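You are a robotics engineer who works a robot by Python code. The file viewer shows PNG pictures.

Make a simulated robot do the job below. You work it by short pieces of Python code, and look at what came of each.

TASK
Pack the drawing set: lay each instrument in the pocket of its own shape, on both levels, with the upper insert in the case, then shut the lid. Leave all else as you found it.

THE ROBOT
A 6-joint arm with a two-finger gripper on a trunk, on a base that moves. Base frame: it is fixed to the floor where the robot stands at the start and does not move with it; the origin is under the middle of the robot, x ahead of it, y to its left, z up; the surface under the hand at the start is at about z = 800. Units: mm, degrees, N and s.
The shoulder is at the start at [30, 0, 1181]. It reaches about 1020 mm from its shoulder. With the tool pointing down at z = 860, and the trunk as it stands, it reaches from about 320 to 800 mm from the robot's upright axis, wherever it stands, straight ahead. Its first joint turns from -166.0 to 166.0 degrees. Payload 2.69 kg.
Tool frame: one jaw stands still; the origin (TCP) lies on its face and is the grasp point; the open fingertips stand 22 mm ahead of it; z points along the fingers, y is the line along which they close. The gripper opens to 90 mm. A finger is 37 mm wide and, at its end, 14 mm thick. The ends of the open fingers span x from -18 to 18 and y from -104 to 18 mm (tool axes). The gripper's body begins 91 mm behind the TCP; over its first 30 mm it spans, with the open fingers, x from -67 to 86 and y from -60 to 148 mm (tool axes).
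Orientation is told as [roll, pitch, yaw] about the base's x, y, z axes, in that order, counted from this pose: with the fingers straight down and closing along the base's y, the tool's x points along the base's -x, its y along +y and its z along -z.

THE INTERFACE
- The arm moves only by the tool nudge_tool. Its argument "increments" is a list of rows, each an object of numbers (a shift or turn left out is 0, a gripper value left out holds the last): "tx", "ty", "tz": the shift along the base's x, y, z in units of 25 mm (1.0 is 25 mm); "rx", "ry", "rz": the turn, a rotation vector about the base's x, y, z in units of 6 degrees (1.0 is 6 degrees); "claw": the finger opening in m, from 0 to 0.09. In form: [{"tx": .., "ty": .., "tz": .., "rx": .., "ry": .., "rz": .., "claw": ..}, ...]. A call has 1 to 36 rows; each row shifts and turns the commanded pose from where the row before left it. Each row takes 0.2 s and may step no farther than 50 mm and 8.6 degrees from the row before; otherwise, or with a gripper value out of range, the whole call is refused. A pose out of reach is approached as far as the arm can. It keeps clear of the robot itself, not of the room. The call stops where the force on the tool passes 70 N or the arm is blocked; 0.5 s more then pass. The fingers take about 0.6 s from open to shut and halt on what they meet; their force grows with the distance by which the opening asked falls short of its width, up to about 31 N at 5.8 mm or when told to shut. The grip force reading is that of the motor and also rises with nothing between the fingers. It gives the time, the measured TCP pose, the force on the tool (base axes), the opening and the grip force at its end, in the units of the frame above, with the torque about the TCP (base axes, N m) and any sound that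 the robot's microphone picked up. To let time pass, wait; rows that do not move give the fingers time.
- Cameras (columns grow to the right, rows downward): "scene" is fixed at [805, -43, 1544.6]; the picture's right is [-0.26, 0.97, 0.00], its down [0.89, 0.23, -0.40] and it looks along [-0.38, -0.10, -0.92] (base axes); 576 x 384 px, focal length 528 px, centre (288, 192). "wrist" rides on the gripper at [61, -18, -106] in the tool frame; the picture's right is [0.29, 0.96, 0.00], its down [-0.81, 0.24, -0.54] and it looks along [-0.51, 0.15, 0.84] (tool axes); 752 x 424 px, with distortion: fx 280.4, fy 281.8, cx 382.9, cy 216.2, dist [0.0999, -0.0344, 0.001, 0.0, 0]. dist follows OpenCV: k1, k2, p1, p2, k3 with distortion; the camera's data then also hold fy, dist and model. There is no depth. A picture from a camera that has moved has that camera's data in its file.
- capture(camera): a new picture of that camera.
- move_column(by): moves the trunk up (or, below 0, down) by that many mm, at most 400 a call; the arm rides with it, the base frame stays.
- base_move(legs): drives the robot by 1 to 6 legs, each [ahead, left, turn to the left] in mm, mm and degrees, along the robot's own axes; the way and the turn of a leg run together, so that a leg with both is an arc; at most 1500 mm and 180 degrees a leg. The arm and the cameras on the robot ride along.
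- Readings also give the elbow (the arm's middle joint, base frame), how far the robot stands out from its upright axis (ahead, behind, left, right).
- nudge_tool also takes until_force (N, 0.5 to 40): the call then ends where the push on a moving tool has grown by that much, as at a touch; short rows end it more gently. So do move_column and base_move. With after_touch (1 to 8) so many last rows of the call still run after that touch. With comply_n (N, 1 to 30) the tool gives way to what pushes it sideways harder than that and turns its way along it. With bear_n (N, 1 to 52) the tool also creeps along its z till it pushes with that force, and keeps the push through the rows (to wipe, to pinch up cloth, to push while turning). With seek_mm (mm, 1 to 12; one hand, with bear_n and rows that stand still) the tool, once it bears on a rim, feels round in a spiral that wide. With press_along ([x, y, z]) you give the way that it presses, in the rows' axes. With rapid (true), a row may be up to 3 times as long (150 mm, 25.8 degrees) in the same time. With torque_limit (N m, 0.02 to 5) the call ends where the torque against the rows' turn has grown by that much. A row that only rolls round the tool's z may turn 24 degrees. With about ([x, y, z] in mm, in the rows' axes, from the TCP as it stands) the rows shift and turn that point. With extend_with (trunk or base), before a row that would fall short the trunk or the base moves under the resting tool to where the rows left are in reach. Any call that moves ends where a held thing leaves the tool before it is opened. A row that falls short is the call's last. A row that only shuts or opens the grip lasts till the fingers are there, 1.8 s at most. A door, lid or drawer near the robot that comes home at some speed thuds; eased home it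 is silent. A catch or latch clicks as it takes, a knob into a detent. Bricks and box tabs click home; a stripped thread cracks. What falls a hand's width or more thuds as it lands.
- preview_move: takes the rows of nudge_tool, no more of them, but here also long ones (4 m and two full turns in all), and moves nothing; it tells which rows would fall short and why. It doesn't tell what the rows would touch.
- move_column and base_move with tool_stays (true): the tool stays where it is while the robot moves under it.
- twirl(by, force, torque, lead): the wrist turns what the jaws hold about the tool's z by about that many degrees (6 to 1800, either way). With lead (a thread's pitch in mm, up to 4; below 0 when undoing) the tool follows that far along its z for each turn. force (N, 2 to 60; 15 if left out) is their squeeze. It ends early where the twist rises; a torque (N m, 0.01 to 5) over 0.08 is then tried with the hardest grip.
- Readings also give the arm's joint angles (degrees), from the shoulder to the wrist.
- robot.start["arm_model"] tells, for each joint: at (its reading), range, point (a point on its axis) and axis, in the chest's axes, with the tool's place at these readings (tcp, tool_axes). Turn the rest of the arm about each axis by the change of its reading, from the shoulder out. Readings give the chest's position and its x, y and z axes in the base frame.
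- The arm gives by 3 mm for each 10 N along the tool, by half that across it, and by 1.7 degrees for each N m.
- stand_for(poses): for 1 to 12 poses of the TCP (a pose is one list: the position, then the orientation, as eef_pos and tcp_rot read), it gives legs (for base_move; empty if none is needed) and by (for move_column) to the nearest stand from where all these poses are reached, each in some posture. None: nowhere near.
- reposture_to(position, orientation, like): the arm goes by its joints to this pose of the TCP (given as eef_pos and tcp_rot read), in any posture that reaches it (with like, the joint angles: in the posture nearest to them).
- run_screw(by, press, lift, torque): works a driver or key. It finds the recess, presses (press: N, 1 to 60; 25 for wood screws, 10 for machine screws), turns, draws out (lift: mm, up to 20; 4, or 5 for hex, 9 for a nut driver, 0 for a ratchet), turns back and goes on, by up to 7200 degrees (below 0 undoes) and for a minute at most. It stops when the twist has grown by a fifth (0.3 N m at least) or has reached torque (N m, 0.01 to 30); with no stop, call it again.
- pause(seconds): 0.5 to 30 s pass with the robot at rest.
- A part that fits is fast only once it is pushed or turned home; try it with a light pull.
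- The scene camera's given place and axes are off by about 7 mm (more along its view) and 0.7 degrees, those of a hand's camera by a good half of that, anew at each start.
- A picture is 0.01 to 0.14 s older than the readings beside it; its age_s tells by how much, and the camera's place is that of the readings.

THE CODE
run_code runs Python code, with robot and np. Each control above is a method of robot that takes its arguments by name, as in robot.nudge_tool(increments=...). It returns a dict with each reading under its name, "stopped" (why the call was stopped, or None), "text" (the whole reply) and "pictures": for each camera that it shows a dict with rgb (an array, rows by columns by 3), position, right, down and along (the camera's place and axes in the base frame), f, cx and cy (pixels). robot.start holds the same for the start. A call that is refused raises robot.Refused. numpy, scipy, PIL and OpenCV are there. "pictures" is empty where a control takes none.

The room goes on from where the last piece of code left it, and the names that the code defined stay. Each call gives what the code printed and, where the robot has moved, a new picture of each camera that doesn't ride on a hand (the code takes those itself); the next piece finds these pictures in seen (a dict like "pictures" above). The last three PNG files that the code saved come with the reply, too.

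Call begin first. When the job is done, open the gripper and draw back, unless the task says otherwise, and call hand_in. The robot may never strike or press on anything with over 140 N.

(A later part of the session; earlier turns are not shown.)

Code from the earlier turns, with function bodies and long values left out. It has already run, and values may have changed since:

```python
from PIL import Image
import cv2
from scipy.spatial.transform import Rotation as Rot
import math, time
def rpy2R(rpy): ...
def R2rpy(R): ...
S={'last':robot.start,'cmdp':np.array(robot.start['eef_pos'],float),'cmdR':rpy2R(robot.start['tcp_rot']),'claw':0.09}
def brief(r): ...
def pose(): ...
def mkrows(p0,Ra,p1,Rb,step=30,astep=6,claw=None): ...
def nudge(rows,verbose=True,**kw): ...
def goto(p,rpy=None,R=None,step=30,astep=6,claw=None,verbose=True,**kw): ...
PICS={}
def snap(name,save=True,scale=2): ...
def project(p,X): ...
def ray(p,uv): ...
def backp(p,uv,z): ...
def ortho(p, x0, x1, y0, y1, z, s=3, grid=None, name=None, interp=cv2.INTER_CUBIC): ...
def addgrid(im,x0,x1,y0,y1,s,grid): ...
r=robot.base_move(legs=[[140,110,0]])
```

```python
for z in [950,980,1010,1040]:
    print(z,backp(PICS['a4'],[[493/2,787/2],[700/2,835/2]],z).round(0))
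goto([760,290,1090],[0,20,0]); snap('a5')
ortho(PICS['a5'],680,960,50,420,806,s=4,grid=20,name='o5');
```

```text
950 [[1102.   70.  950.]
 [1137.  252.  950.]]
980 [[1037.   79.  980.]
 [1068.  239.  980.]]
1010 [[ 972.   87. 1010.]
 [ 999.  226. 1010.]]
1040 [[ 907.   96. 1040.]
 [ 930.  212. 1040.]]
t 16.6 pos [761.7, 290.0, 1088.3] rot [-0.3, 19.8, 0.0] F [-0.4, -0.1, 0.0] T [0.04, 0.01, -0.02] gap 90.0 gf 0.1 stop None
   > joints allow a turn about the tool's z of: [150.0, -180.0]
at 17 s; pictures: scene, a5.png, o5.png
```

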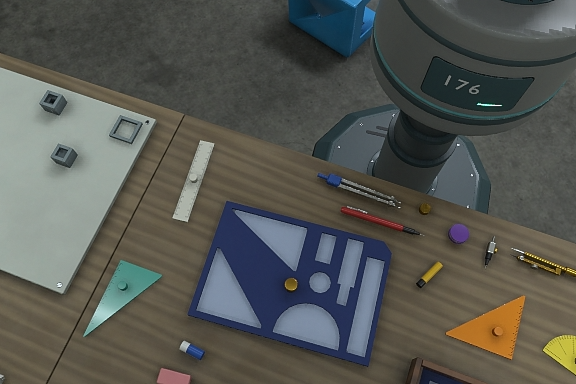

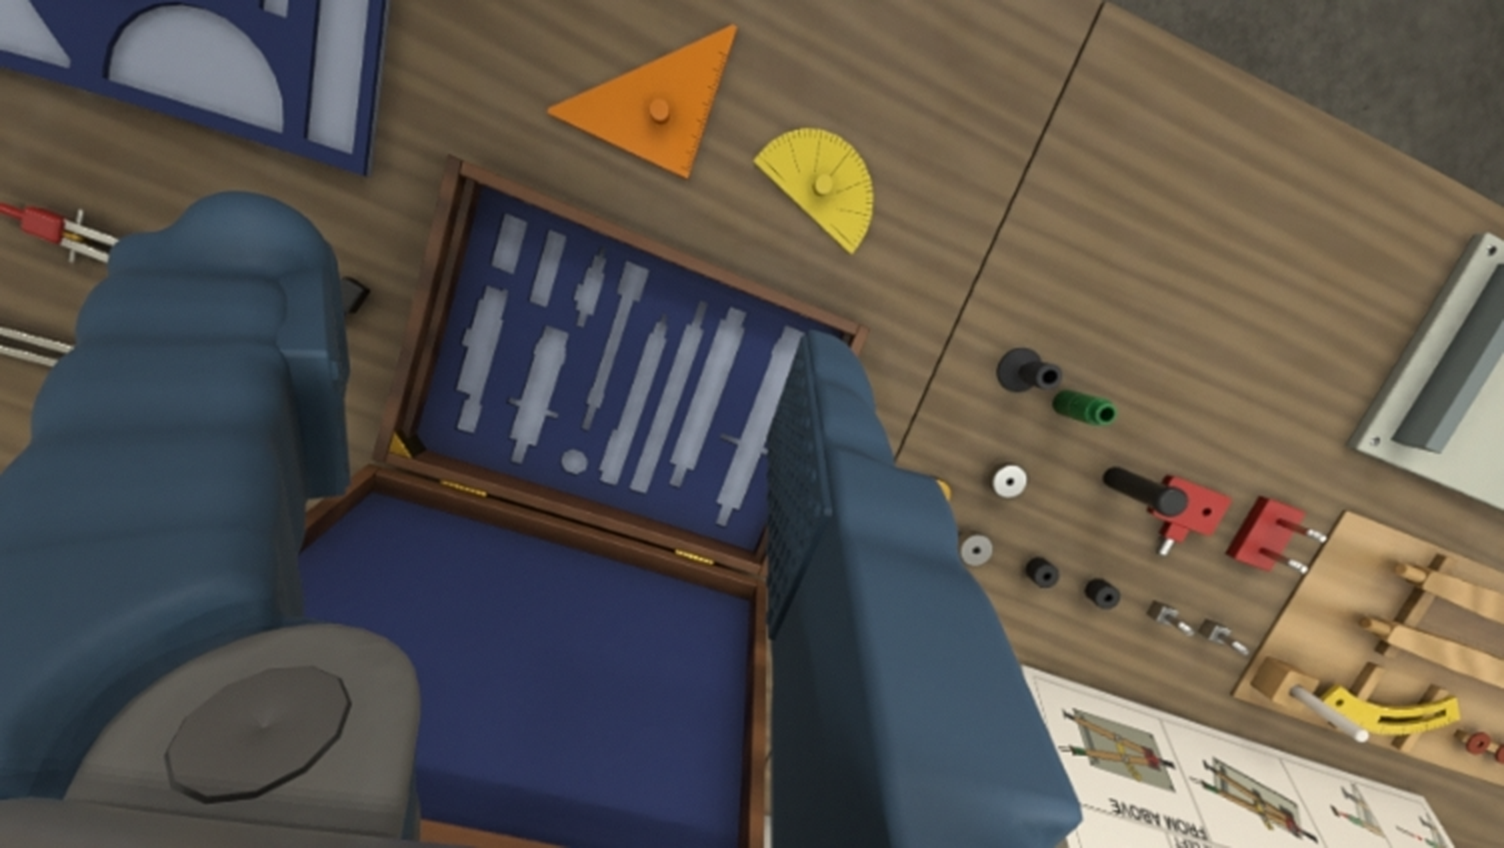

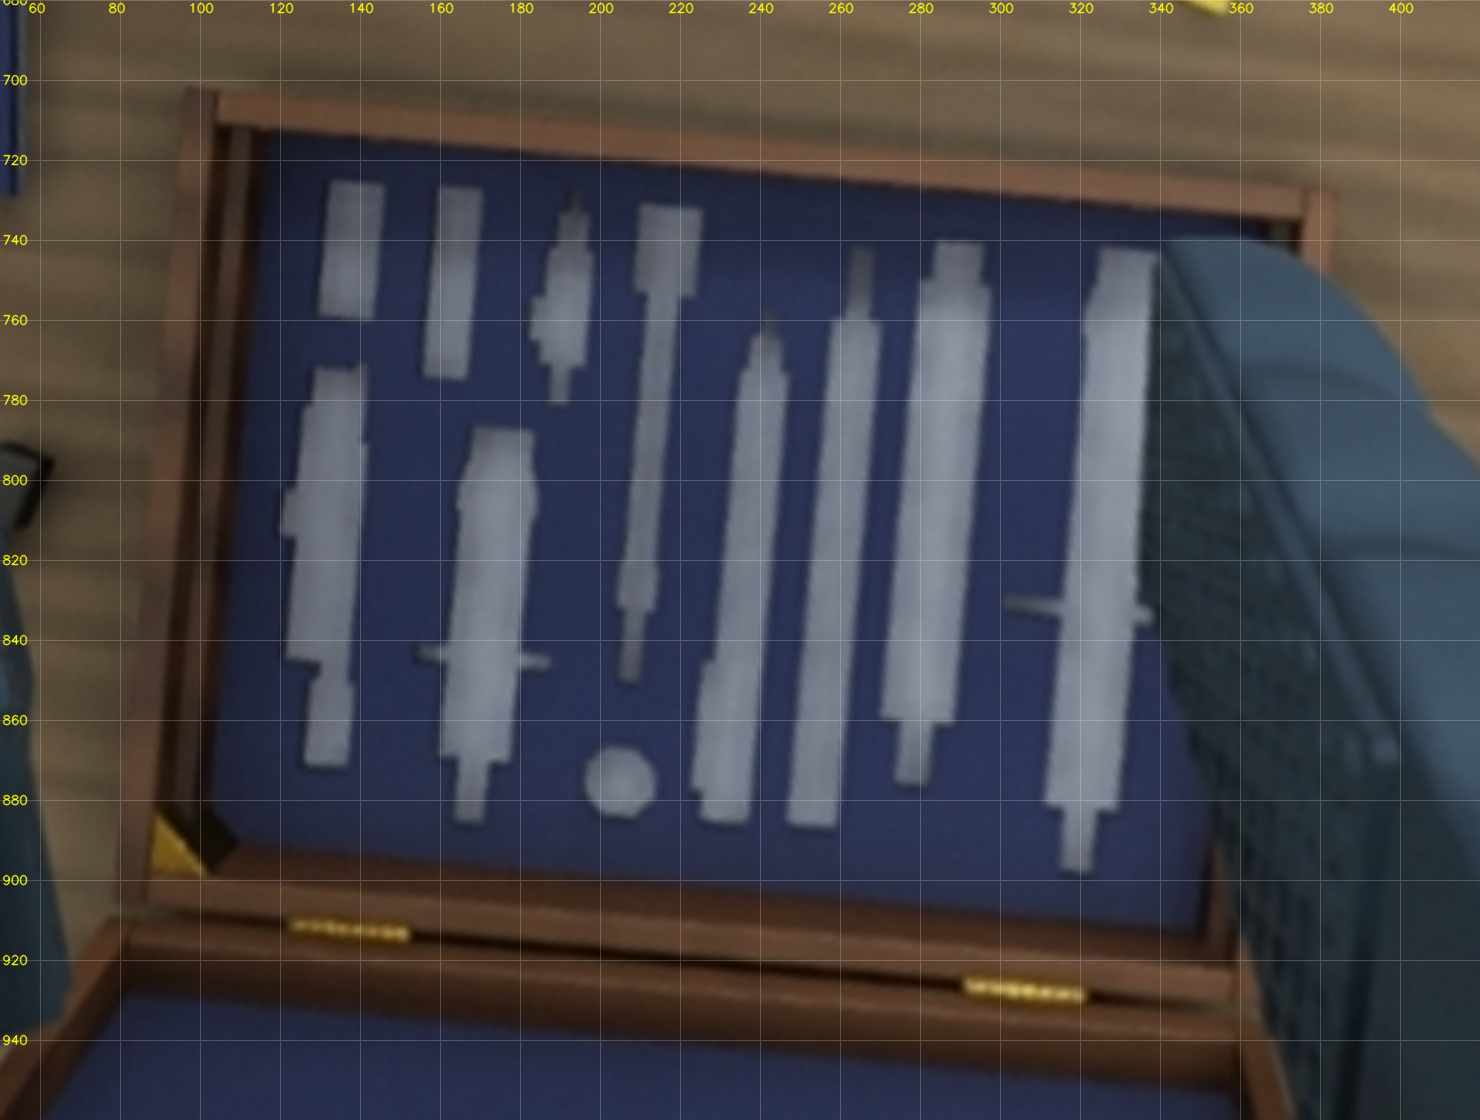

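```python
goto([800,0,1090],[0,20,0]); snap('a6')
goto([780,-200,1090],[0,20,0]); snap('a7')
ortho(PICS['a7'],600,1150,-550,100,800,s=2.5,grid=50,name='o7');
```

```text
t 19.8 pos [799.5, -1.0, 1091.7] rot [0.2, 20.0, 0.2] F [0.3, 0.1, -0.2] T [-0.02, -0.02, -0.02] gap 90.0 gf 0.0 stop None
   > joints allow a turn about the tool's z of: [180.0, -160.0]
t 22.5 pos [778.8, -197.6, 1091.0] rot [0.3, 20.0, -0.1] F [0.2, -0.3, 0.2] T [-0.01, -0.03, -0.01] gap 90.0 gf 0.0 stop None
   > joints allow a turn about the tool's z of: [190.0, -140.0]
at 23 s; pictures: scene, a6.png, a7.png, o7.png
```

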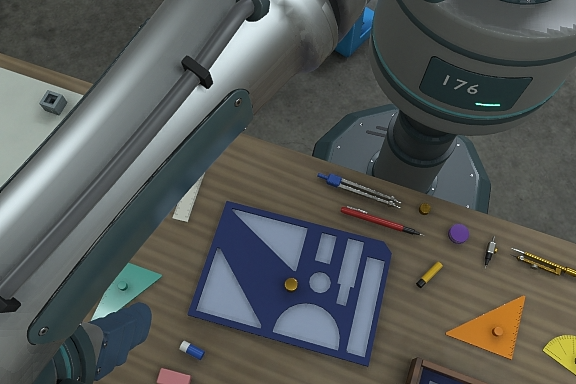

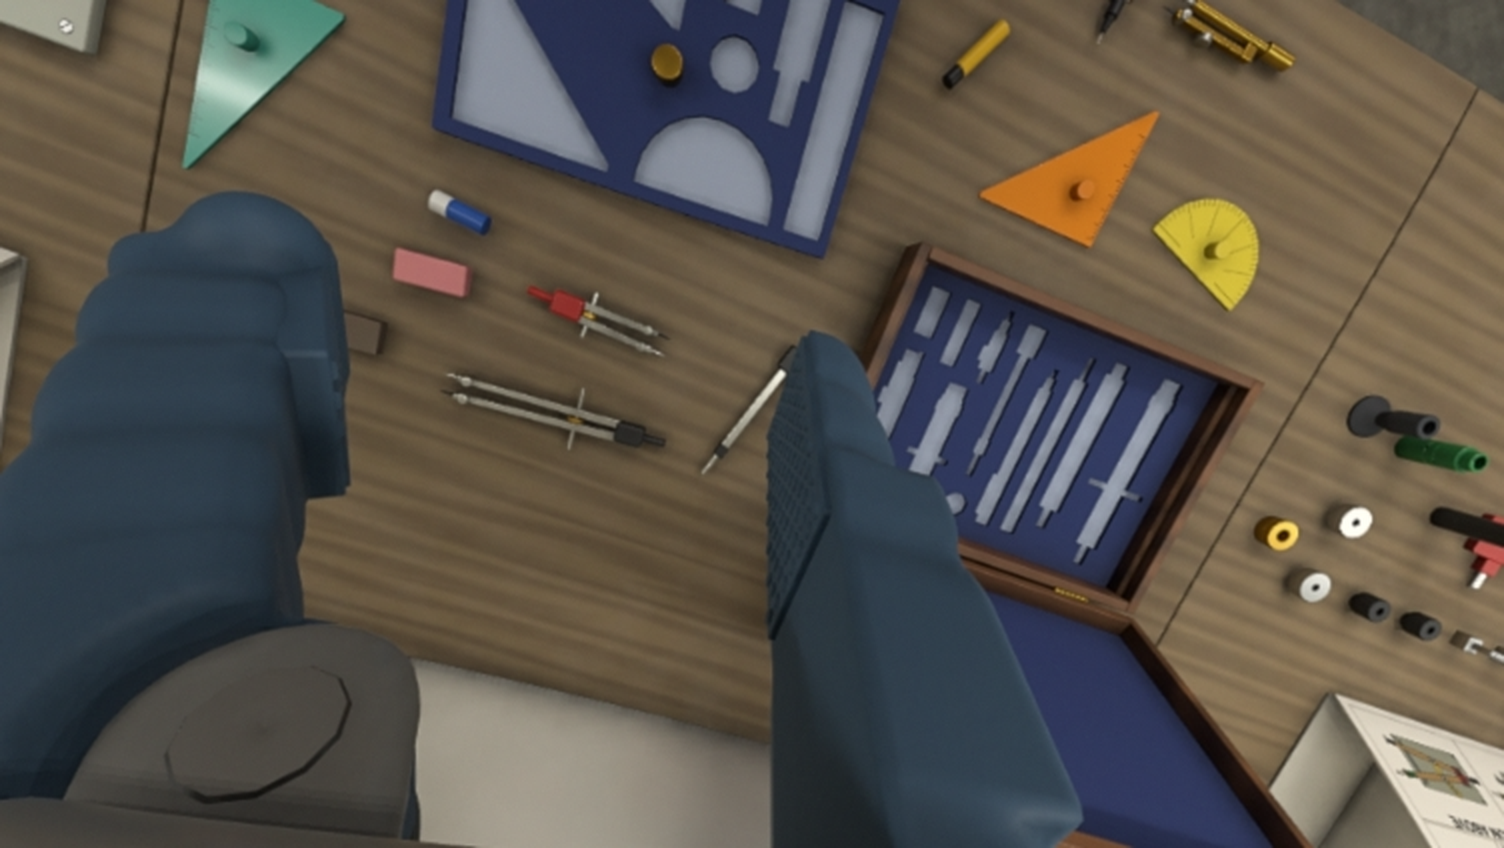

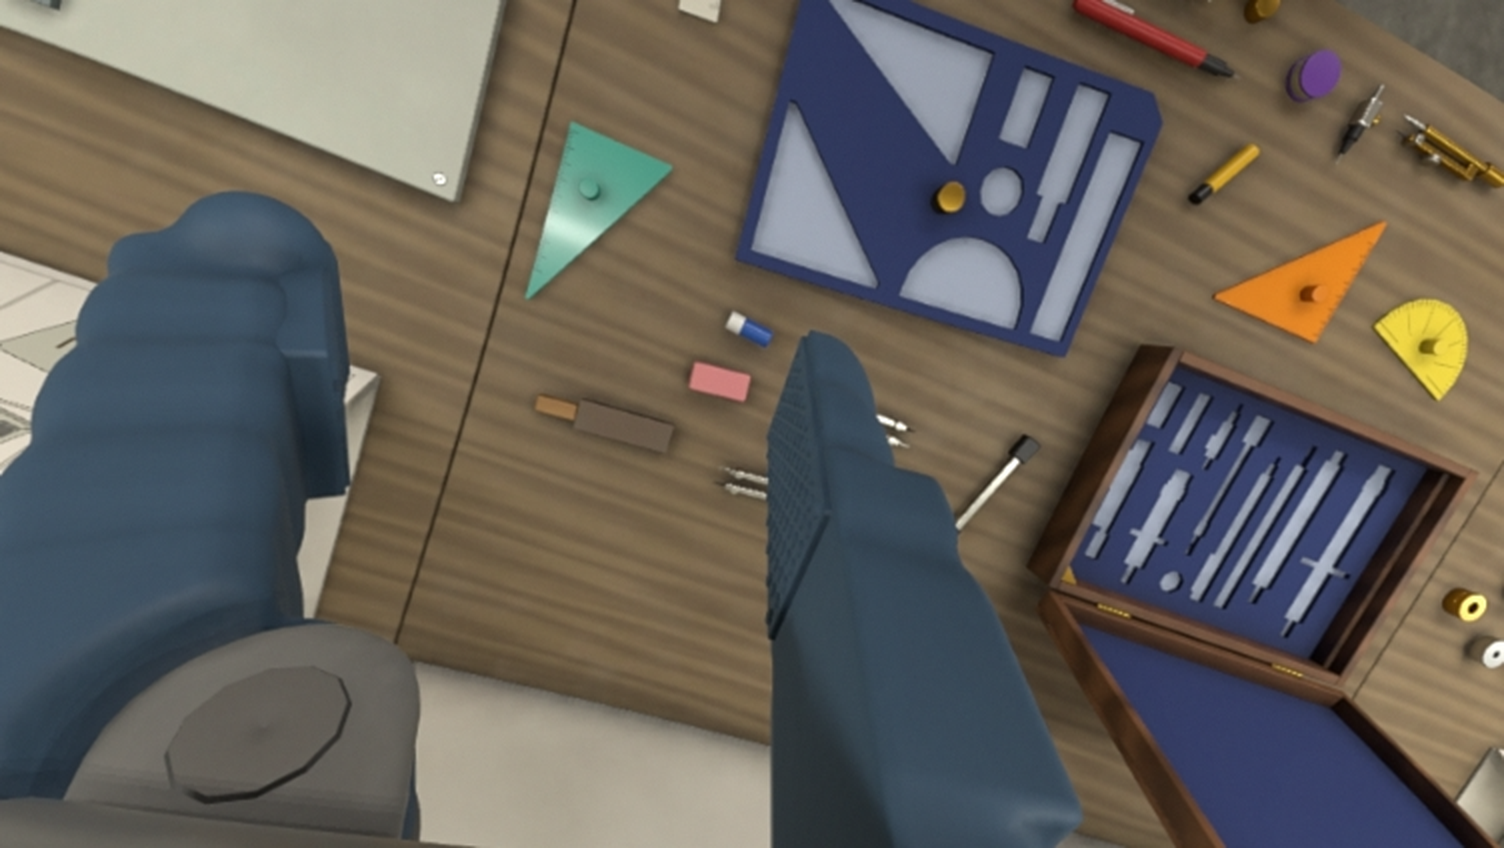

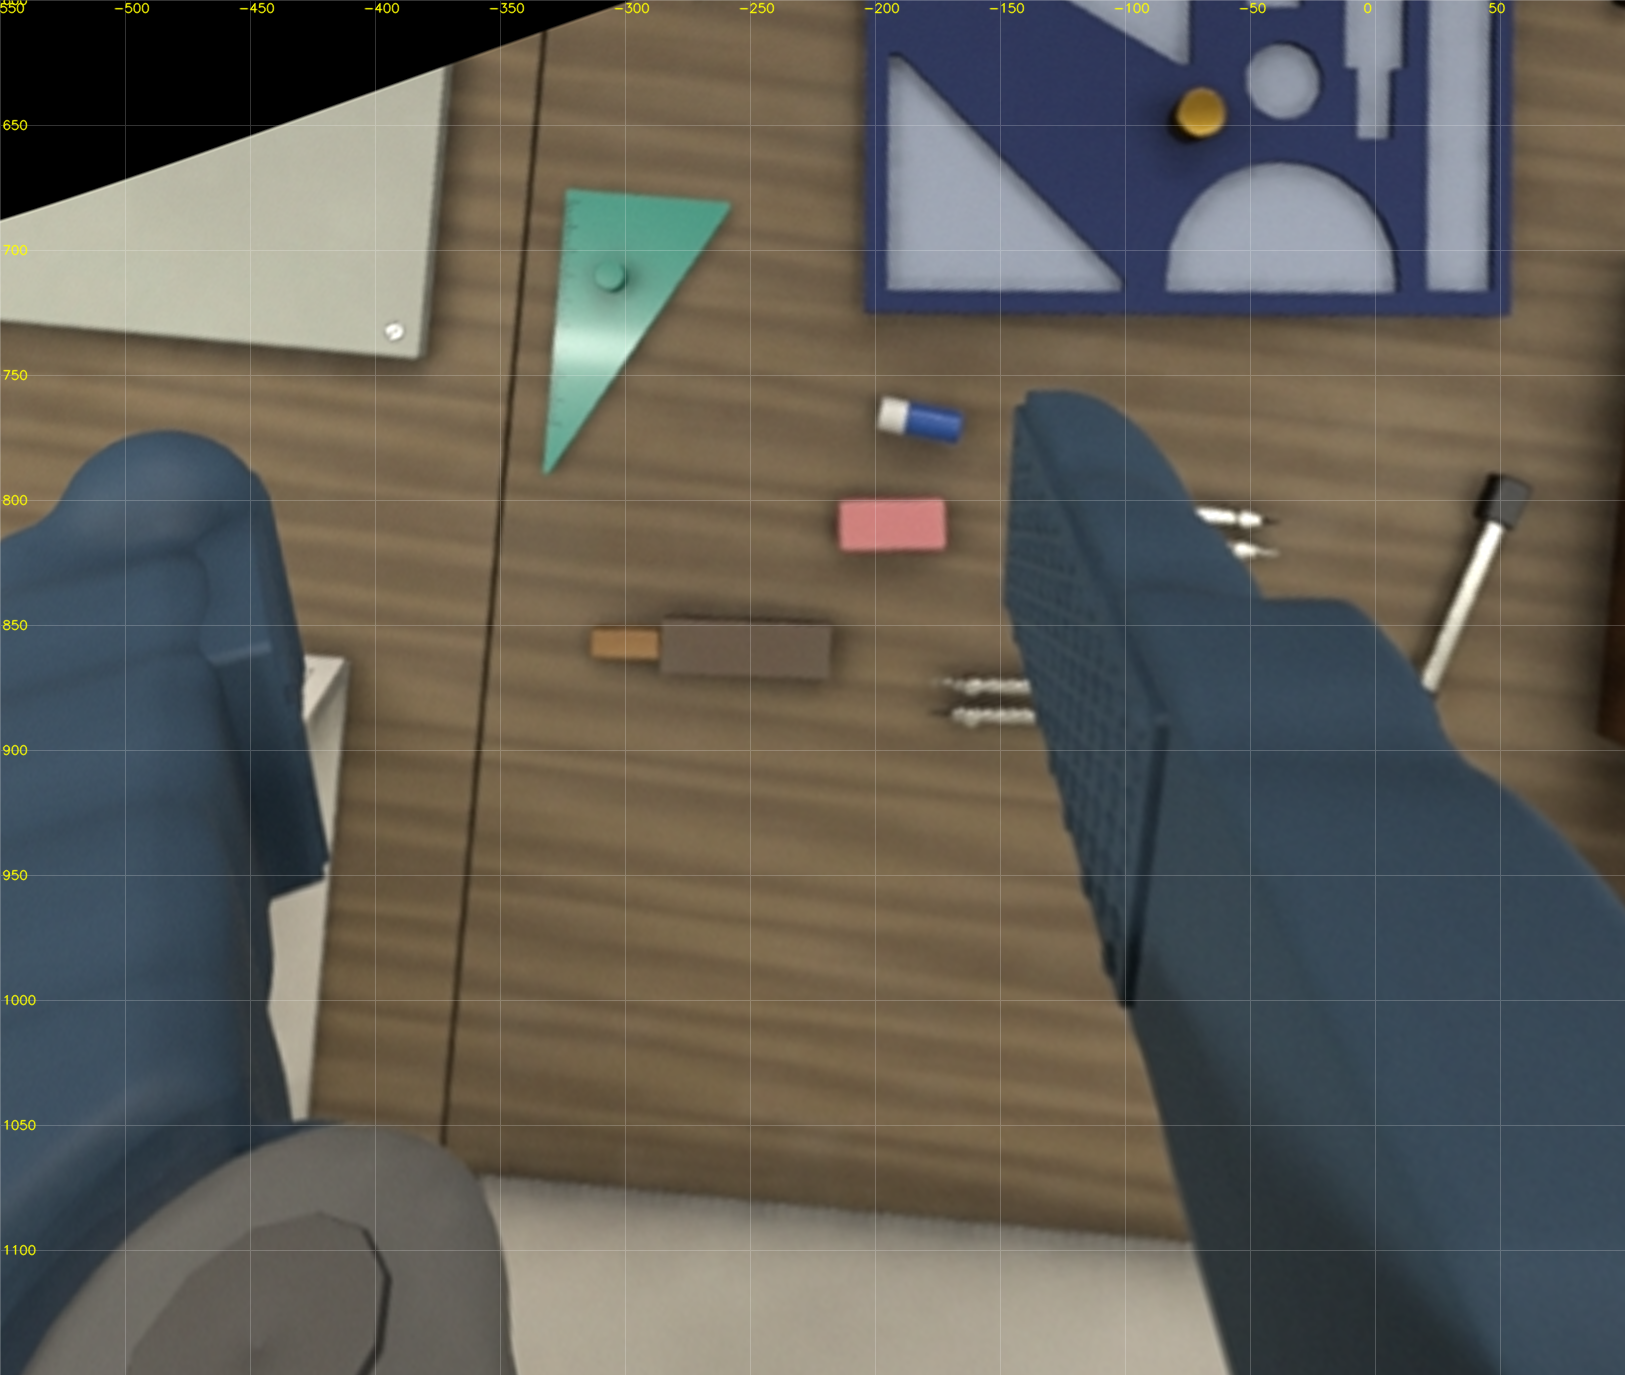

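```python
def snap(name,save=False,scale=2):
    r=robot.capture(camera='wrist'); p=r['pictures']['wrist']
    p['tcp']=pose(); p['gap']=S['last']['finger_gap']; p['joints']=S['last']['joint angles']
    PICS[name]=p
    if save: Image.fromarray(p['rgb']).resize((752*scale,424*scale),Image.LANCZOS).save(name+'.png')
    return p
def sheet(names,fn,cols=3,scale=0.8):
    ims=[cv2.resize(PICS[n]['rgb'],None,fx=scale,fy=scale,interpolation=cv2.INTER_AREA if scale<1 else cv2.INTER_CUBIC) for n in names]
    while len(ims)%cols: ims.append(ims[0]*0)
    Image.fromarray(np.vstack([np.hstack(ims[i:i+cols]) for i in range(0,len(ims),cols)])).save(fn+'.png')
cal=[]
C=np.array([620,-10.])
i=0
for yaw,z,pitch in [(0,1000,0),(0,920,0),(45,920,0),(90,920,0),(90,990,0),(135,920,0),(60,960,15),(0,960,20),(-45,920,0),(-90,920,0),(-90,990,0),(-135,920,0)]:
    Rz=Rot.from_euler('z',yaw,degrees=True).as_matrix()
    off=Rz@np.array([45,30,0.])
    p=[C[0]+off[0],C[1]+off[1],z]
    r=goto(p,[0,pitch,yaw],verbose=False)
    print(np.round(p,1),r['eef_pos'],r['tcp_rot'],r['stopped'],r['joint angles'])
    snap('c%d'%i); cal.append('c%d'%i); i+=1
sheet(cal,'sheet')
```

```text
[ 665.   20. 1000.] [665.5, 20.8, 998.8] [-0.4, 0.2, 0.0] None [9.9, 30.6, 0.0, 111.6, -0.7, 37.8, -9.3]
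[665.  20. 920.] [664.5, 20.3, 918.7] [0.0, -0.1, 0.0] None [10.1, 39.3, 0.0, 112.6, -0.2, 27.8, -10.0]
[630.6  43.  920. ] [631.1, 42.5, 921.4] [0.3, -0.1, 44.8] None [8.4, 36.4, 0.0, 118.8, 0.6, 24.8, -53.8]
[590.  35. 920.] [590.3, 33.3, 920.3] [0.1, -0.1, 90.4] None [10.2, 33.6, 0.0, 125.9, 0.3, 20.4, -101.0]
[590.  35. 990.] [589.3, 37.1, 989.8] [0.0, 0.4, 89.7] None [9.6, 24.3, 0.0, 125.8, -0.8, 29.7, -98.7]
[5.67e+02 6.00e-01 9.20e+02] [566.3, -2.3, 918.4] [0.0, -0.3, 135.1] None [15.8, 32.8, 0.0, 128.5, 0.6, 18.8, -151.4]
[616.5  44.  960. ] [618.1, 45.9, 963.3] [-0.4, 15.1, 59.6] None [1.1, 33.2, 0.0, 116.8, -21.5, 39.0, -43.0]
[665.  20. 960.] [666.9, 19.3, 958.8] [0.2, 20.0, 0.4] None [8.9, 44.0, 0.0, 95.9, -3.4, 59.8, -7.0]
[673.  -20.6 920. ] [672.2, -22.3, 920.0] [0.0, 0.0, -45.4] None [14.6, 40.5, 0.0, 109.4, 0.3, 30.0, 30.3]
[650. -55. 920.] [650.5, -52.0, 919.2] [0.0, -0.2, -89.9] None [18.5, 39.5, 0.0, 111.8, -0.5, 28.5, 71.7]
[650. -55. 990.] [649.0, -55.4, 990.8] [-0.1, -0.2, -89.9] None [18.9, 31.7, 0.0, 111.2, -0.3, 36.9, 71.1]
[609.4 -63.  920. ] [608.2, -64.7, 919.1] [0.0, 0.3, -135.1] None [21.7, 36.8, 0.0, 118.3, 0.5, 24.6, 112.8]
at 47 s; pictures: scene, sheet.png
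```

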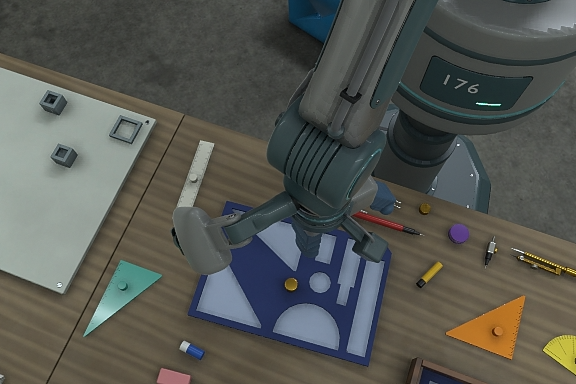

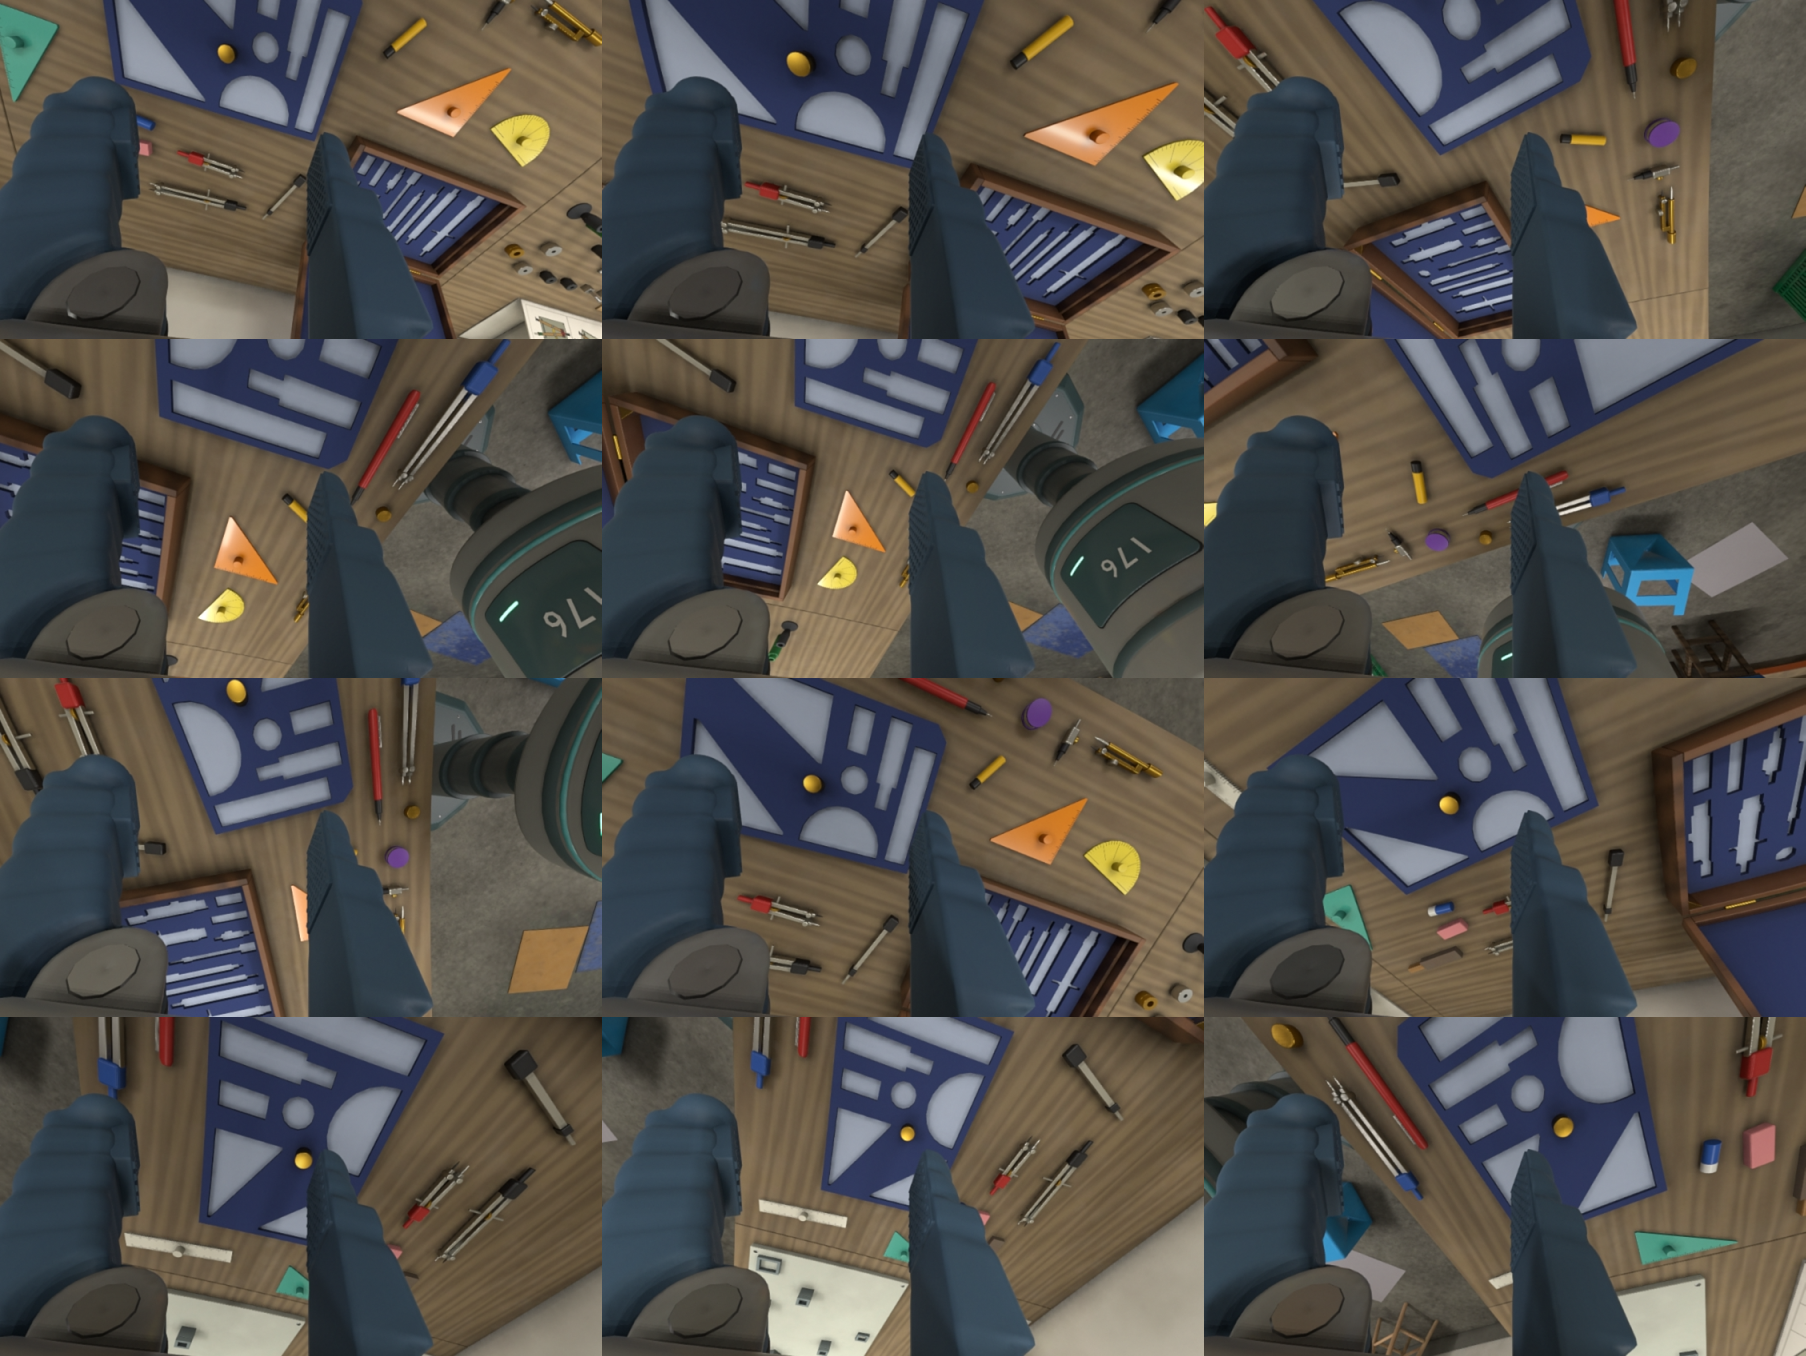

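```python
from scipy.optimize import least_squares
from scipy import ndimage as ndi
# finger mask (open gripper), from polygon in 2x picture
FM=np.zeros((424,752),np.uint8)
left=np.array([[0,455],[25,395],[70,300],[100,240],[170,205],[240,180],[320,215],[355,290],[360,500],[315,505],[315,612],[400,630],[430,700],[428,805],[1504,835],[1504,848],[0,848]])/2
right=np.array([[802,322],[850,328],[880,370],[905,460],[948,470],[972,560],[1030,680],[1092,805],[1070,848],[762,848],[756,430]])/2
cv2.fillPoly(FM,[left.astype(np.int32)],1); cv2.fillPoly(FM,[right.astype(np.int32)],1)
def orthomask(p,x0,x1,y0,y1,z,s,M=FM):
    q=dict(p); m=(1-M).astype(np.uint8)*255; m[:2]=0;m[-2:]=0;m[:,:2]=0;m[:,-2:]=0
    q['rgb']=m
    return ortho(q,x0,x1,y0,y1,z,s,interp=cv2.INTER_NEAREST)>0
feat={'circ':(636,-38,808,17,17),'eras':(585,-43,808,25,13),'rul':(650,32,808,72,15),'half':(698,-38,808,30,48),'t45':(688,-160,808,62,55),
      'l1':(742,138,810,20,10),'l2':(751,163,810,27,9),'l11':(875,205,810,11,11)}
def blobcent(p,f):
    x,y,z,hx,hy=f; m=14; s=4
    box=(x-hx-m,x+hx+m,y-hy-m,y+hy+m)
    im=ortho(p,*box,z,s).astype(float); ok=orthomask(p,*box,z,s)
    g=im[...,0]*0.5+im[...,1]*0.5
    blue=(im[...,2]-im[...,0])
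    c=g[int((hx+m)*s)-6:int((hx+m)*s)+6,int((hy+m)*s)-6:int((hy+m)*s)+6]
    if not ok[int((hx+m)*s),int((hy+m)*s)]: return None
    hi=np.median(c)
    bl=(blue>25)&(g<hi*0.6)&ok
    if bl.sum()<50: return None
    lo=np.median(g[bl])
    if hi<lo*1.8: return None
    lab,n=ndi.label(g>(lo+(hi-lo)*0.42))
    L=lab[int((hx+m)*s),int((hy+m)*s)]
    if L==0: return None
    mk=lab==L
    d=ndi.binary_dilation(mk,iterations=6)
    if (~ok[d]).any() or d[0].any() or d[-1].any() or d[:,0].any() or d[:,-1].any(): return None
    cy,cx=ndi.center_of_mass(mk)
    X=np.array([box[0]+(cy+.5)/s,box[2]+(cx+.5)/s,z])
    return project(p,X),X,mk.sum()/s/s
obs=[]
names=['a3','a4','a5','a6','a7']+cal
for n in names:
    o=[]
    for k,f in feat.items():
        b=blobcent(PICS[n],f)
        if b is not None:
            obs.append((n,k,b[0])); o.append('%s %.1f %.1f %d'%(k,b[1][0],b[1][1],b[2]))
    print(n,o)
```

```text
a3 ['eras 585.5 -38.2 824', 'rul 650.2 34.2 3225', 'l1 742.7 138.7 464', 'l2 751.6 163.7 531', 'l11 874.5 205.2 217']
a4 ['circ 636.6 -34.2 627', 'rul 650.8 34.4 3262', 'half 697.1 -34.3 3505', 'l1 742.7 139.1 465', 'l2 751.4 164.2 518', 'l11 874.1 206.0 216']
a5 ['l1 743.0 139.4 443', 'l2 751.6 164.3 487', 'l11 874.2 205.8 226']
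a6 ['circ 635.4 -37.7 636', 'half 696.0 -37.9 3552', 'l1 740.8 136.0 429', 'l2 749.3 161.1 469']
a7 ['circ 635.3 -40.5 627', 'eras 585.3 -44.1 813', 'rul 649.9 28.4 3150', 'half 696.1 -41.3 3585', 't45 685.7 -163.3 4464', 'l2 750.6 160.3 393', 'l11 873.5 201.4 193']
c0 ['circ 636.6 -36.4 616', 'rul 651.2 31.4 3258', 'half 696.5 -36.8 3497']
c1 ['circ 636.1 -36.3 560', 'half 695.1 -37.1 3357']
c2 ['rul 646.4 28.9 3144', 'l1 737.5 134.0 364']
c3 ['rul 642.7 28.6 3112']
c4 ['rul 642.4 28.5 3199', 'l1 733.9 133.6 395']
c5 ['eras 578.3 -47.4 833']
c6 ['circ 631.1 -37.9 636', 'eras 581.9 -41.6 823', 'rul 645.6 30.1 3248', 'half 691.2 -38.0 3492', 'l1 737.0 135.1 398', 'l2 745.5 160.1 426']
c7 ['circ 635.4 -36.1 632', 'eras 586.0 -39.8 833', 'half 695.5 -35.8 3432']
c8 ['circ 638.5 -40.2 610', 't45 688.7 -160.2 4054', 'l1 743.6 132.3 396', 'l11 874.8 199.0 167']
c9 ['circ 639.3 -45.3 631', 'eras 589.7 -49.0 830']
c10 ['circ 639.0 -44.4 640', 'eras 589.6 -48.2 844', 'half 698.9 -44.7 3495']
c11 ['circ 634.6 -47.8 641', 'eras 585.4 -51.4 857']
at 47 s; pictures: none, as the robot has not moved
```

```python
def camT(p):
    return np.array(p['position'],float), np.stack([p['right'],p['down'],p['along']],1).astype(float)
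# nominal mount from the pictures
Ms=[]
for n in names:
    t,R=PICS[n]['tcp']; c,Rc=camT(PICS[n])
    Ms.append((R.T@(c-t),R.T@Rc))
print(np.array([m[0] for m in Ms]).round(2))
c0=np.mean([m[0] for m in Ms],0); Rc0=Rot.from_matrix([m[1] for m in Ms]).mean().as_matrix()
print(c0,Rc0, np.std([Rot.from_matrix(m[1]@Rc0.T).as_rotvec(degrees=True) for m in Ms],0))
def withcam(p,t,R,mount):
    q=dict(p); c=t+R@(c0+mount[:3]); Rc=R@Rot.from_rotvec(mount[3:6],degrees=True).as_matrix()@Rc0
    q['position']=c; q['right']=Rc[:,0]; q['down']=Rc[:,1]; q['along']=Rc[:,2]
    return q
def BA(obs,feat,sp=0.8,sr=0.15,spx=0.25):
    ns=sorted({o[0] for o in obs}); ks=sorted({o[1] for o in obs})
    def unpack(v): return v[:6],v[6:6+3*len(ks)].reshape(-1,3),v[6+3*len(ks):].reshape(-1,6)
    def res(v,raw=False):
        m,P,E=unpack(v); cams={}
        for i,n in enumerate(ns):
            t,R=PICS[n]['tcp']
            cams[n]=withcam(PICS[n],t+E[i,:3],Rot.from_rotvec(E[i,3:],degrees=True).as_matrix()@R,m)
        r=np.array([project(cams[n],P[ks.index(k)])-uv for n,k,uv in obs])
        if raw: return r
        return np.concatenate([r.ravel()/spx,(E[:,:3]/sp).ravel(),(E[:,3:]/sr).ravel(),m[:3]/4,m[3:]/0.5])
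    v0=np.concatenate([np.zeros(6),np.array([feat[k][:3] for k in ks],float).ravel(),np.zeros(6*len(ns))])
    s=least_squares(res,v0,loss='soft_l1',f_scale=2)
    m,P,E=unpack(s.x); r=res(s.x,True)
    cov=np.linalg.inv(s.jac.T@s.jac)
    print('mount',m.round(2),'+-',np.sqrt(np.diag(cov))[:6].round(2)); print('rms px',r.std().round(3),'pose err',E.std(0).round(2),'cost',s.cost)
    for k,q in zip(ks,P): print(k,q.round(1))
    return m,dict(zip(ks,P)),dict(zip(ns,E)),r
m,P,E,rr=BA(obs,feat)
for n in E: print(n,E[n].round(2))
m,P,E,rr=BA(obs,feat,sp=0.1,sr=0.03)
```

```text
[[  61.72  -17.75 -106.58]
 [  61.62  -18.01 -105.19]
 [  61.71  -18.56 -106.08]
 [  64.17  -18.25 -103.67]
 [  61.34  -18.39 -104.41]
 [  61.77  -17.54 -105.67]
 [  62.72  -18.5  -105.01]
 [  63.31  -21.23 -106.12]
 [  61.14  -18.09 -105.84]
 [  62.54  -18.52 -105.67]
 [  61.06  -18.21 -106.62]
 [  61.67  -20.22 -106.27]
 [  63.03  -18.27 -105.04]
 [  63.08  -19.25 -104.7 ]
 [  60.66  -19.39 -107.31]
 [  61.37  -18.48 -104.68]
 [  60.84  -18.42 -105.48]]
[  61.98556996  -18.6521132  -105.54879332] [[ 2.88049452e-01 -8.08483115e-01 -5.13208112e-01]
 [ 9.57615533e-01  2.43224075e-01  1.54319603e-01]
 [ 5.97753571e-05 -5.35907737e-01  8.44276551e-01]] [0.06256714 0.06723094 0.06974901]
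mount [ 3.65 -4.7  -3.81  0.03 -0.2   0.3 ] +- [0.79 0.65 1.86 0.13 0.16 0.15]
rms px 0.091 pose err [0.43 0.47 0.34 0.05 0.04 0.07] cost 19.003489061807677
circ [634.1 -43.1 805.1]
eras [583.4 -46.7 805. ]
half [695.8 -43.8 804.6]
l1 [742.6 132.8 809.6]
l11 [876.3 199.3 810.1]
l2 [751.6 158.  809.8]
rul [649.3  26.6 805.2]
t45 [ 685.  -168.   805.7]
a3 [-0.24  0.43 -0.34  0.11  0.04 -0.  ]
a4 [ 0.18  0.14  0.11  0.07 -0.03 -0.04]
a5 [ 0.31  0.03  0.23 -0.01 -0.07 -0.  ]
a6 [-0.05  0.07  0.09  0.02  0.01 -0.03]
a7 [ 0.37  0.42 -0.95 -0.08 -0.08  0.17]
c0 [-0.35  0.39  0.37  0.03  0.04  0.05]
c1 [-0.74 -0.46  0.52 -0.05  0.05  0.11]
c10 [ 0.21 -0.37  0.19 -0.04 -0.02  0.  ]
c11 [ 0.49 -0.41 -0.1  -0.03 -0.04 -0.01]
c2 [ 0.53 -0.62 -0.07 -0.04 -0.03 -0.1 ]
c3 [ 0.06  0.62  0.16  0.04 -0.01  0.02]
c4 [ 0.3  -0.52  0.16 -0.04 -0.06  0.  ]
c5 [-0.16 -0.06  0.04 -0.01  0.01 -0.  ]
c6 [ 0.72  0.08  0.14 -0.03 -0.03 -0.03]
c7 [-0.47 -0.13 -0.53  0.01  0.02 -0.18]
c8 [-0.53  1.11 -0.25  0.06  0.03 -0.02]
c9 [-0.69 -0.58  0.1  -0.04  0.05  0.03]
mount [ 3.91 -5.19 -3.22 -0.05 -0.25  0.26] +- [0.28 0.24 0.56 0.04 0.06 0.04]
rms px 0.322 pose err [0.14 0.23 0.03 0.04 0.03 0.01] cost 132.8427415308925
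circ [634.2 -42.8 805.5]
eras [583.6 -46.3 805.5]
half [695.7 -43.6 804.6]
l1 [742.3 132.7 809.5]
l11 [876.2 199.3 810.2]
l2 [751.3 158.  809.9]
rul [649.1  26.6 805.5]
t45 [ 685.1 -167.8  806.2]
at 47 s; pictures: none, as the robot has not moved
```

```python
for n in names: PICS[n]['tcp_read']=PICS[n].get('tcp_read',PICS[n]['tcp'])
def tcp_from_cam(p):
    c,Rc=camT(p); U,_,Vt=np.linalg.svd(Rc); Rc=U@Vt
    R=Rc@Rc0.T
    return c-R@c0,R
c0=np.array([61.5,-18.3,-105.8])
for n in names: PICS[n]['tcp']=tcp_from_cam(PICS[n])
m,P,E,rr=BA(obs,feat,sp=0.5,sr=0.1,spx=0.15)
m,P,E,rr=BA(obs,feat,sp=0.1,sr=0.03)
for i in range(3):
    p=snap('t'); print('cam',p['position'],tcp_from_cam(p)[0].round(2),R2rpy(tcp_from_cam(p)[1]).round(2),p['age_s'])
    r=robot.pause(seconds=0.5); S['last']=r; brief(r); print(r['joint angles'],r['robot x, y, heading'],r['chest position'])
for i in range(3):
    r=nudge([{'tz':0}]); p=snap('t'); print('cam',tcp_from_cam(p)[0].round(2),R2rpy(tcp_from_cam(p)[1]).round(2),list(r['pictures']))
for d in [0.2,0.2,-0.2,-0.2]:
    r=nudge([{'tz':d}]); p=snap('t'); print('cam',tcp_from_cam(p)[0].round(2),R2rpy(tcp_from_cam(p)[1]).round(2))
```

```text
mount [ 3.56 -4.87 -6.07 -0.   -0.09  0.34] +- [0.54 0.44 1.3  0.09 0.11 0.1 ]
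rms px 0.093 pose err [0.43 0.6  0.44 0.04 0.06 0.09] cost 52.10351552602356
circ [633.7 -43.  807.7]
eras [583.  -46.5 807.7]
half [695.2 -43.8 807.1]
l1 [742.1 132.4 812.2]
l11 [875.4 198.8 812.7]
l2 [751.  157.6 812.4]
rul [648.9  26.5 807.8]
t45 [ 684.5 -167.6  807.4]
mount [ 3.55 -4.87 -4.89  0.01 -0.1   0.32] +- [0.28 0.22 0.54 0.04 0.06 0.04]
rms px 0.317 pose err [0.19 0.27 0.03 0.03 0.06 0.02] cost 151.31481440336827
circ [633.6 -42.7 807.8]
eras [583.3 -46.3 808.6]
half [695.1 -43.4 806.9]
l1 [741.7 132.2 811.4]
l11 [875.  198.9 811.7]
l2 [750.7 157.5 812. ]
rul [648.8  26.4 807.7]
t45 [ 684.2 -167.3  806.6]
cam [ 637.9   -9.1 1024.9] [607.59 -65.03 918.77] [ 1.0000e-02  3.1000e-01 -1.3519e+02] 0.049
t 47.6 pos [608.4, -64.6, 919.2] rot [0.0, 0.2, -135.0] F [-1.0, -0.2, -0.1] T [-0.01, 0.0, 0.01] gap 90.0 gf 0.0 stop None
   > mean force: [0.05, -0.07, 0.02]
[21.7, 36.8, 0.0, 118.2, 0.5, 24.6, 112.8] [137.5, 110.5, 0.1] [142.6, 108.5, 1181.0]
cam [ 638.1   -9.  1025. ] [607.87 -65.02 918.89] [ 1.0000e-02  2.9000e-01 -1.3509e+02] 0.029
t 48.1 pos [608.4, -64.6, 919.2] rot [0.0, 0.2, -135.0] F [0.7, 0.8, -0.2] T [-0.01, 0.0, 0.01] gap 90.0 gf 0.0 stop None
   > mean force: [-0.05, 0.08, -0.45]
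[21.7, 36.8, 0.0, 118.2, 0.5, 24.6, 112.8] [137.5, 110.5, 0.1] [142.6, 108.5, 1181.0]
cam [ 638.1   -9.  1025. ] [607.87 -65.01 918.89] [ 1.0000e-02  3.0000e-01 -1.3508e+02] 0.041
t 48.6 pos [608.4, -64.6, 919.2] rot [0.0, 0.2, -135.0] F [1.2, -1.4, -0.5] T [-0.03, -0.03, 0.0] gap 90.0 gf 0.1 stop None
   > mean force: [-0.4, 0.04, -0.19]
[21.7, 36.8, 0.0, 118.2, 0.5, 24.6, 112.8] [137.5, 110.5, 0.1] [142.6, 108.5, 1181.0]
t 48.8 pos [608.4, -64.6, 919.2] rot [0.0, 0.2, -135.0] F [-0.1, 1.5, 0.0] T [0.03, 0.01, -0.02] gap 90.0 gf 0.1 stop None
   > mean force: [-0.05, 0.3, -0.3]
   > joints allow a turn about the tool's z of: [60.0, -280.0]
cam [607.87 -65.01 918.89] [ 1.0000e-02  3.0000e-01 -1.3508e+02] []
t 49.1 pos [608.4, -64.6, 919.2] rot [0.0, 0.2, -135.0] F [0.2, -0.5, -0.2] T [-0.02, -0.01, -0.02] gap 90.0 gf 0.1 stop None
   > mean force: [0.27, 0.21, -0.16]
   > joints allow a turn about the tool's z of: [60.0, -280.0]
cam [607.87 -65.01 918.89] [ 1.0000e-02  3.0000e-01 -1.3508e+02] []
t 49.4 pos [608.4, -64.6, 919.2] rot [0.0, 0.2, -135.0] F [-0.2, 1.0, -0.1] T [0.02, -0.02, 0.04] gap 90.0 gf 0.0 stop None
   > mean force: [0.0, 0.18, -0.15]
   > joints allow a turn about the tool's z of: [60.0, -280.0]
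cam [607.87 -65.01 918.89] [ 1.0000e-02  3.0000e-01 -1.3508e+02] []
t 50.0 pos [608.8, -63.9, 924.9] rot [0.0, 0.2, -135.0] F [0.2, -0.4, 0.1] T [0.02, 0.03, 0.02] gap 90.0 gf 0.2 stop None
   > joints allow a turn about the tool's z of: [60.0, -280.0]
cam [607.75 -64.87 924.09] [ 3.0000e-02  1.1000e-01 -1.3489e+02]
t 50.6 pos [608.4, -64.3, 929.3] rot [0.0, 0.2, -135.0] F [0.0, -0.1, 0.0] T [0.01, 0.0, 0.02] gap 90.0 gf 0.0 stop None
   > joints allow a turn about the tool's z of: [60.0, -280.0]
cam [607.45 -64.32 928.61] [   0.      0.18 -134.95]
t 51.1 pos [609.5, -63.8, 924.7] rot [0.0, 0.2, -135.0] F [0.3, 0.6, 0.0] T [-0.01, -0.04, 0.0] gap 90.0 gf 0.0 stop None
   > joints allow a turn about the tool's z of: [60.0, -280.0]
cam [608.17 -64.62 924.85] [ 2.0000e-02  2.4000e-01 -1.3503e+02]
t 51.8 pos [608.4, -63.6, 921.1] rot [0.0, 0.2, -135.0] F [0.0, 0.1, -0.1] T [0.01, 0.02, -0.03] gap 90.0 gf 0.1 stop None
   > joints allow a turn about the tool's z of: [60.0, -280.0]
cam [607.45 -64.81 919.25] [ 1.3000e-01  1.8000e-01 -1.3491e+02]
at 52 s; pictures: scene
```

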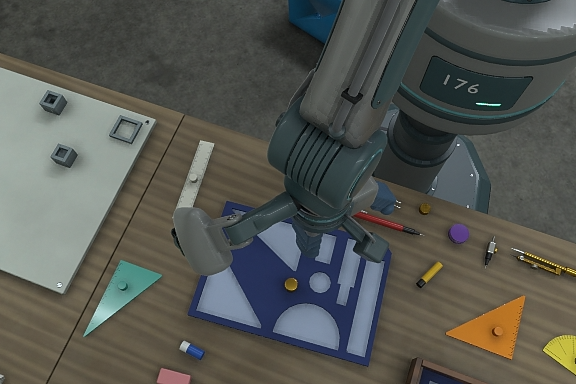

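```python
S['cp'],S['cR']=np.array([608.2,-64.4,919.6]),rpy2R([0,0.2,-135.0])
LOG=[]
def nudge(rows,verbose=True,**kw):
    r=robot.nudge_tool(increments=rows,**kw)
    S['last']=r
    for w in rows:
        S['cp']=S['cp']+25*np.array([w.get('tx',0),w.get('ty',0),w.get('tz',0)])
        S['cR']=Rot.from_rotvec(6*np.array([w.get('rx',0),w.get('ry',0),w.get('rz',0)]),degrees=True).as_matrix()@S['cR']
    t,R=pose()
    e=t-S['cp']; er=Rot.from_matrix(R@S['cR'].T).as_rotvec(degrees=True)
    if r['stopped'] or np.linalg.norm(e)>6 or np.linalg.norm(er)>2:
        print('RESYNC',e.round(1),er.round(1),r['stopped']); S['cp'],S['cR']=t,R
    else: LOG.append((S['cp'].copy(),e,er))
    if verbose: brief(r); print('   err',e.round(1),er.round(2))
    return r
def brief(r):
    print('t',r.get('t'),'pos',r.get('eef_pos'),'rot',r.get('tcp_rot'),'F',r.get('ft_force'),'gap',r.get('finger_gap'),'gf',r.get('grasp_force'),'stop',r.get('stopped'))
    for l in r['text'].split('\n'):
        if not any(l.startswith(k) for k in ['t:','eef_pos','tcp_rot','ft_force','torque:','finger_gap','grasp_force','joint angles','elbow','trunk travel','robot x','stands out','chest','joints allow']):
            print('   >',l)
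def goto(p,rpy=None,R=None,step=30,astep=6,claw=None,verbose=True,**kw):
    Rb=R if R is not None else (rpy2R(rpy) if rpy is not None else S['cR'])
    rows=mkrows(S['cp'],S['cR'],p,Rb,step,astep,claw)
    r=None
    while rows:
        r=nudge(rows[:36],verbose=verbose,**kw); rows=rows[36:]
        if r['stopped']: break
    return r
def grip(w,verbose=True):
    return nudge([{'claw':w/1000.},{},{}],verbose=verbose)
def snap(name,save=False,scale=2):
    r=robot.capture(camera='wrist'); p=r['pictures']['wrist']
    p['tcp_read']=pose(); p['tcp_cam']=tcp_from_cam(p); p['cmd']=(S['cp'].copy(),S['cR'].copy())
    p['tcp']=((p['tcp_read'][0]+p['tcp_cam'][0])/2,Rot.from_matrix([p['tcp_read'][1],p['tcp_cam'][1]]).mean().as_matrix())
    p['gap']=S['last']['finger_gap']; p['joints']=S['last']['joint angles']
    PICS[name]=p
    if save: Image.fromarray(p['rgb']).resize((752*scale,424*scale),Image.LANCZOS).save(name+'.png')
    return p
goto([600,-20,950],[0,0,-90])
goto([620,-60,900],[0,0,-90])
G=[]
for w in [90,60,40,25,12,0]:
    grip(w); snap('g%d'%w); G.append('g%d'%w)
sheet(G,'sheet',cols=2,scale=1.2)
sc=robot.capture(camera='scene')['pictures']['scene']
Image.fromarray(sc['rgb']).resize((1728,1152),Image.LANCZOS).save('s.png')
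```

```text
t 53.8 pos [601.2, -19.7, 949.9] rot [0.0, -0.1, -90.0] F [-0.2, -0.7, 0.1] gap 90.0 gf 0.0 stop None
   err [ 1.2  0.3 -0.1] [-0.1 -0.   0. ]
t 54.9 pos [620.7, -60.1, 901.4] rot [0.0, -0.1, -90.2] F [0.3, 0.3, 1.3] gap 90.0 gf 0.1 stop None
   err [ 0.7 -0.1  1.4] [-0.1  0.  -0.2]
t 55.5 pos [621.0, -60.2, 901.4] rot [0.0, -0.1, -90.2] F [-0.4, -0.3, -0.5] gap 90.0 gf 0.0 stop None
   > mean force: [0.23, -0.35, -0.2]
   err [ 1.  -0.2  1.4] [-0.1  0.  -0.2]
t 56.7 pos [620.7, -60.4, 901.1] rot [0.0, -0.1, -90.2] F [0.4, -0.7, 0.4] gap 59.8 gf 0.0 stop None
   > mean force: [-0.02, -0.15, -0.19]
   err [ 0.7 -0.4  1.1] [-0.1  0.  -0.2]
t 58.1 pos [621.1, -60.4, 901.4] rot [-0.1, 0.0, -90.2] F [0.8, 0.0, -0.4] gap 40.0 gf 0.1 stop None
   > mean force: [-0.09, 0.17, -0.05]
   err [ 1.1 -0.4  1.4] [ 0.   0.1 -0.2]
t 59.1 pos [620.8, -60.6, 901.1] rot [-0.2, 0.2, -90.2] F [-0.1, -0.3, 0.2] gap 24.8 gf 0.0 stop None
   > mean force: [-0.07, 0.01, 0.12]
   err [ 0.8 -0.6  1.1] [ 0.2  0.2 -0.2]
t 60.1 pos [621.2, -60.6, 901.4] rot [-0.2, 0.2, -90.2] F [0.9, 0.3, 0.2] gap 12.0 gf 0.1 stop None
   > mean force: [0.15, -0.18, -0.04]
   err [ 1.2 -0.6  1.4] [ 0.2  0.2 -0.2]
t 61.1 pos [620.7, -59.8, 901.1] rot [-0.3, 0.3, -90.2] F [-0.1, -0.1, -0.8] gap 0.0 gf 23.7 stop None
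   > mean force: [-0.21, -0.08, 0.23]
   err [0.7 0.2 1.1] [ 0.3  0.3 -0.2]
at 61 s; pictures: scene, sheet.png, s.png
```

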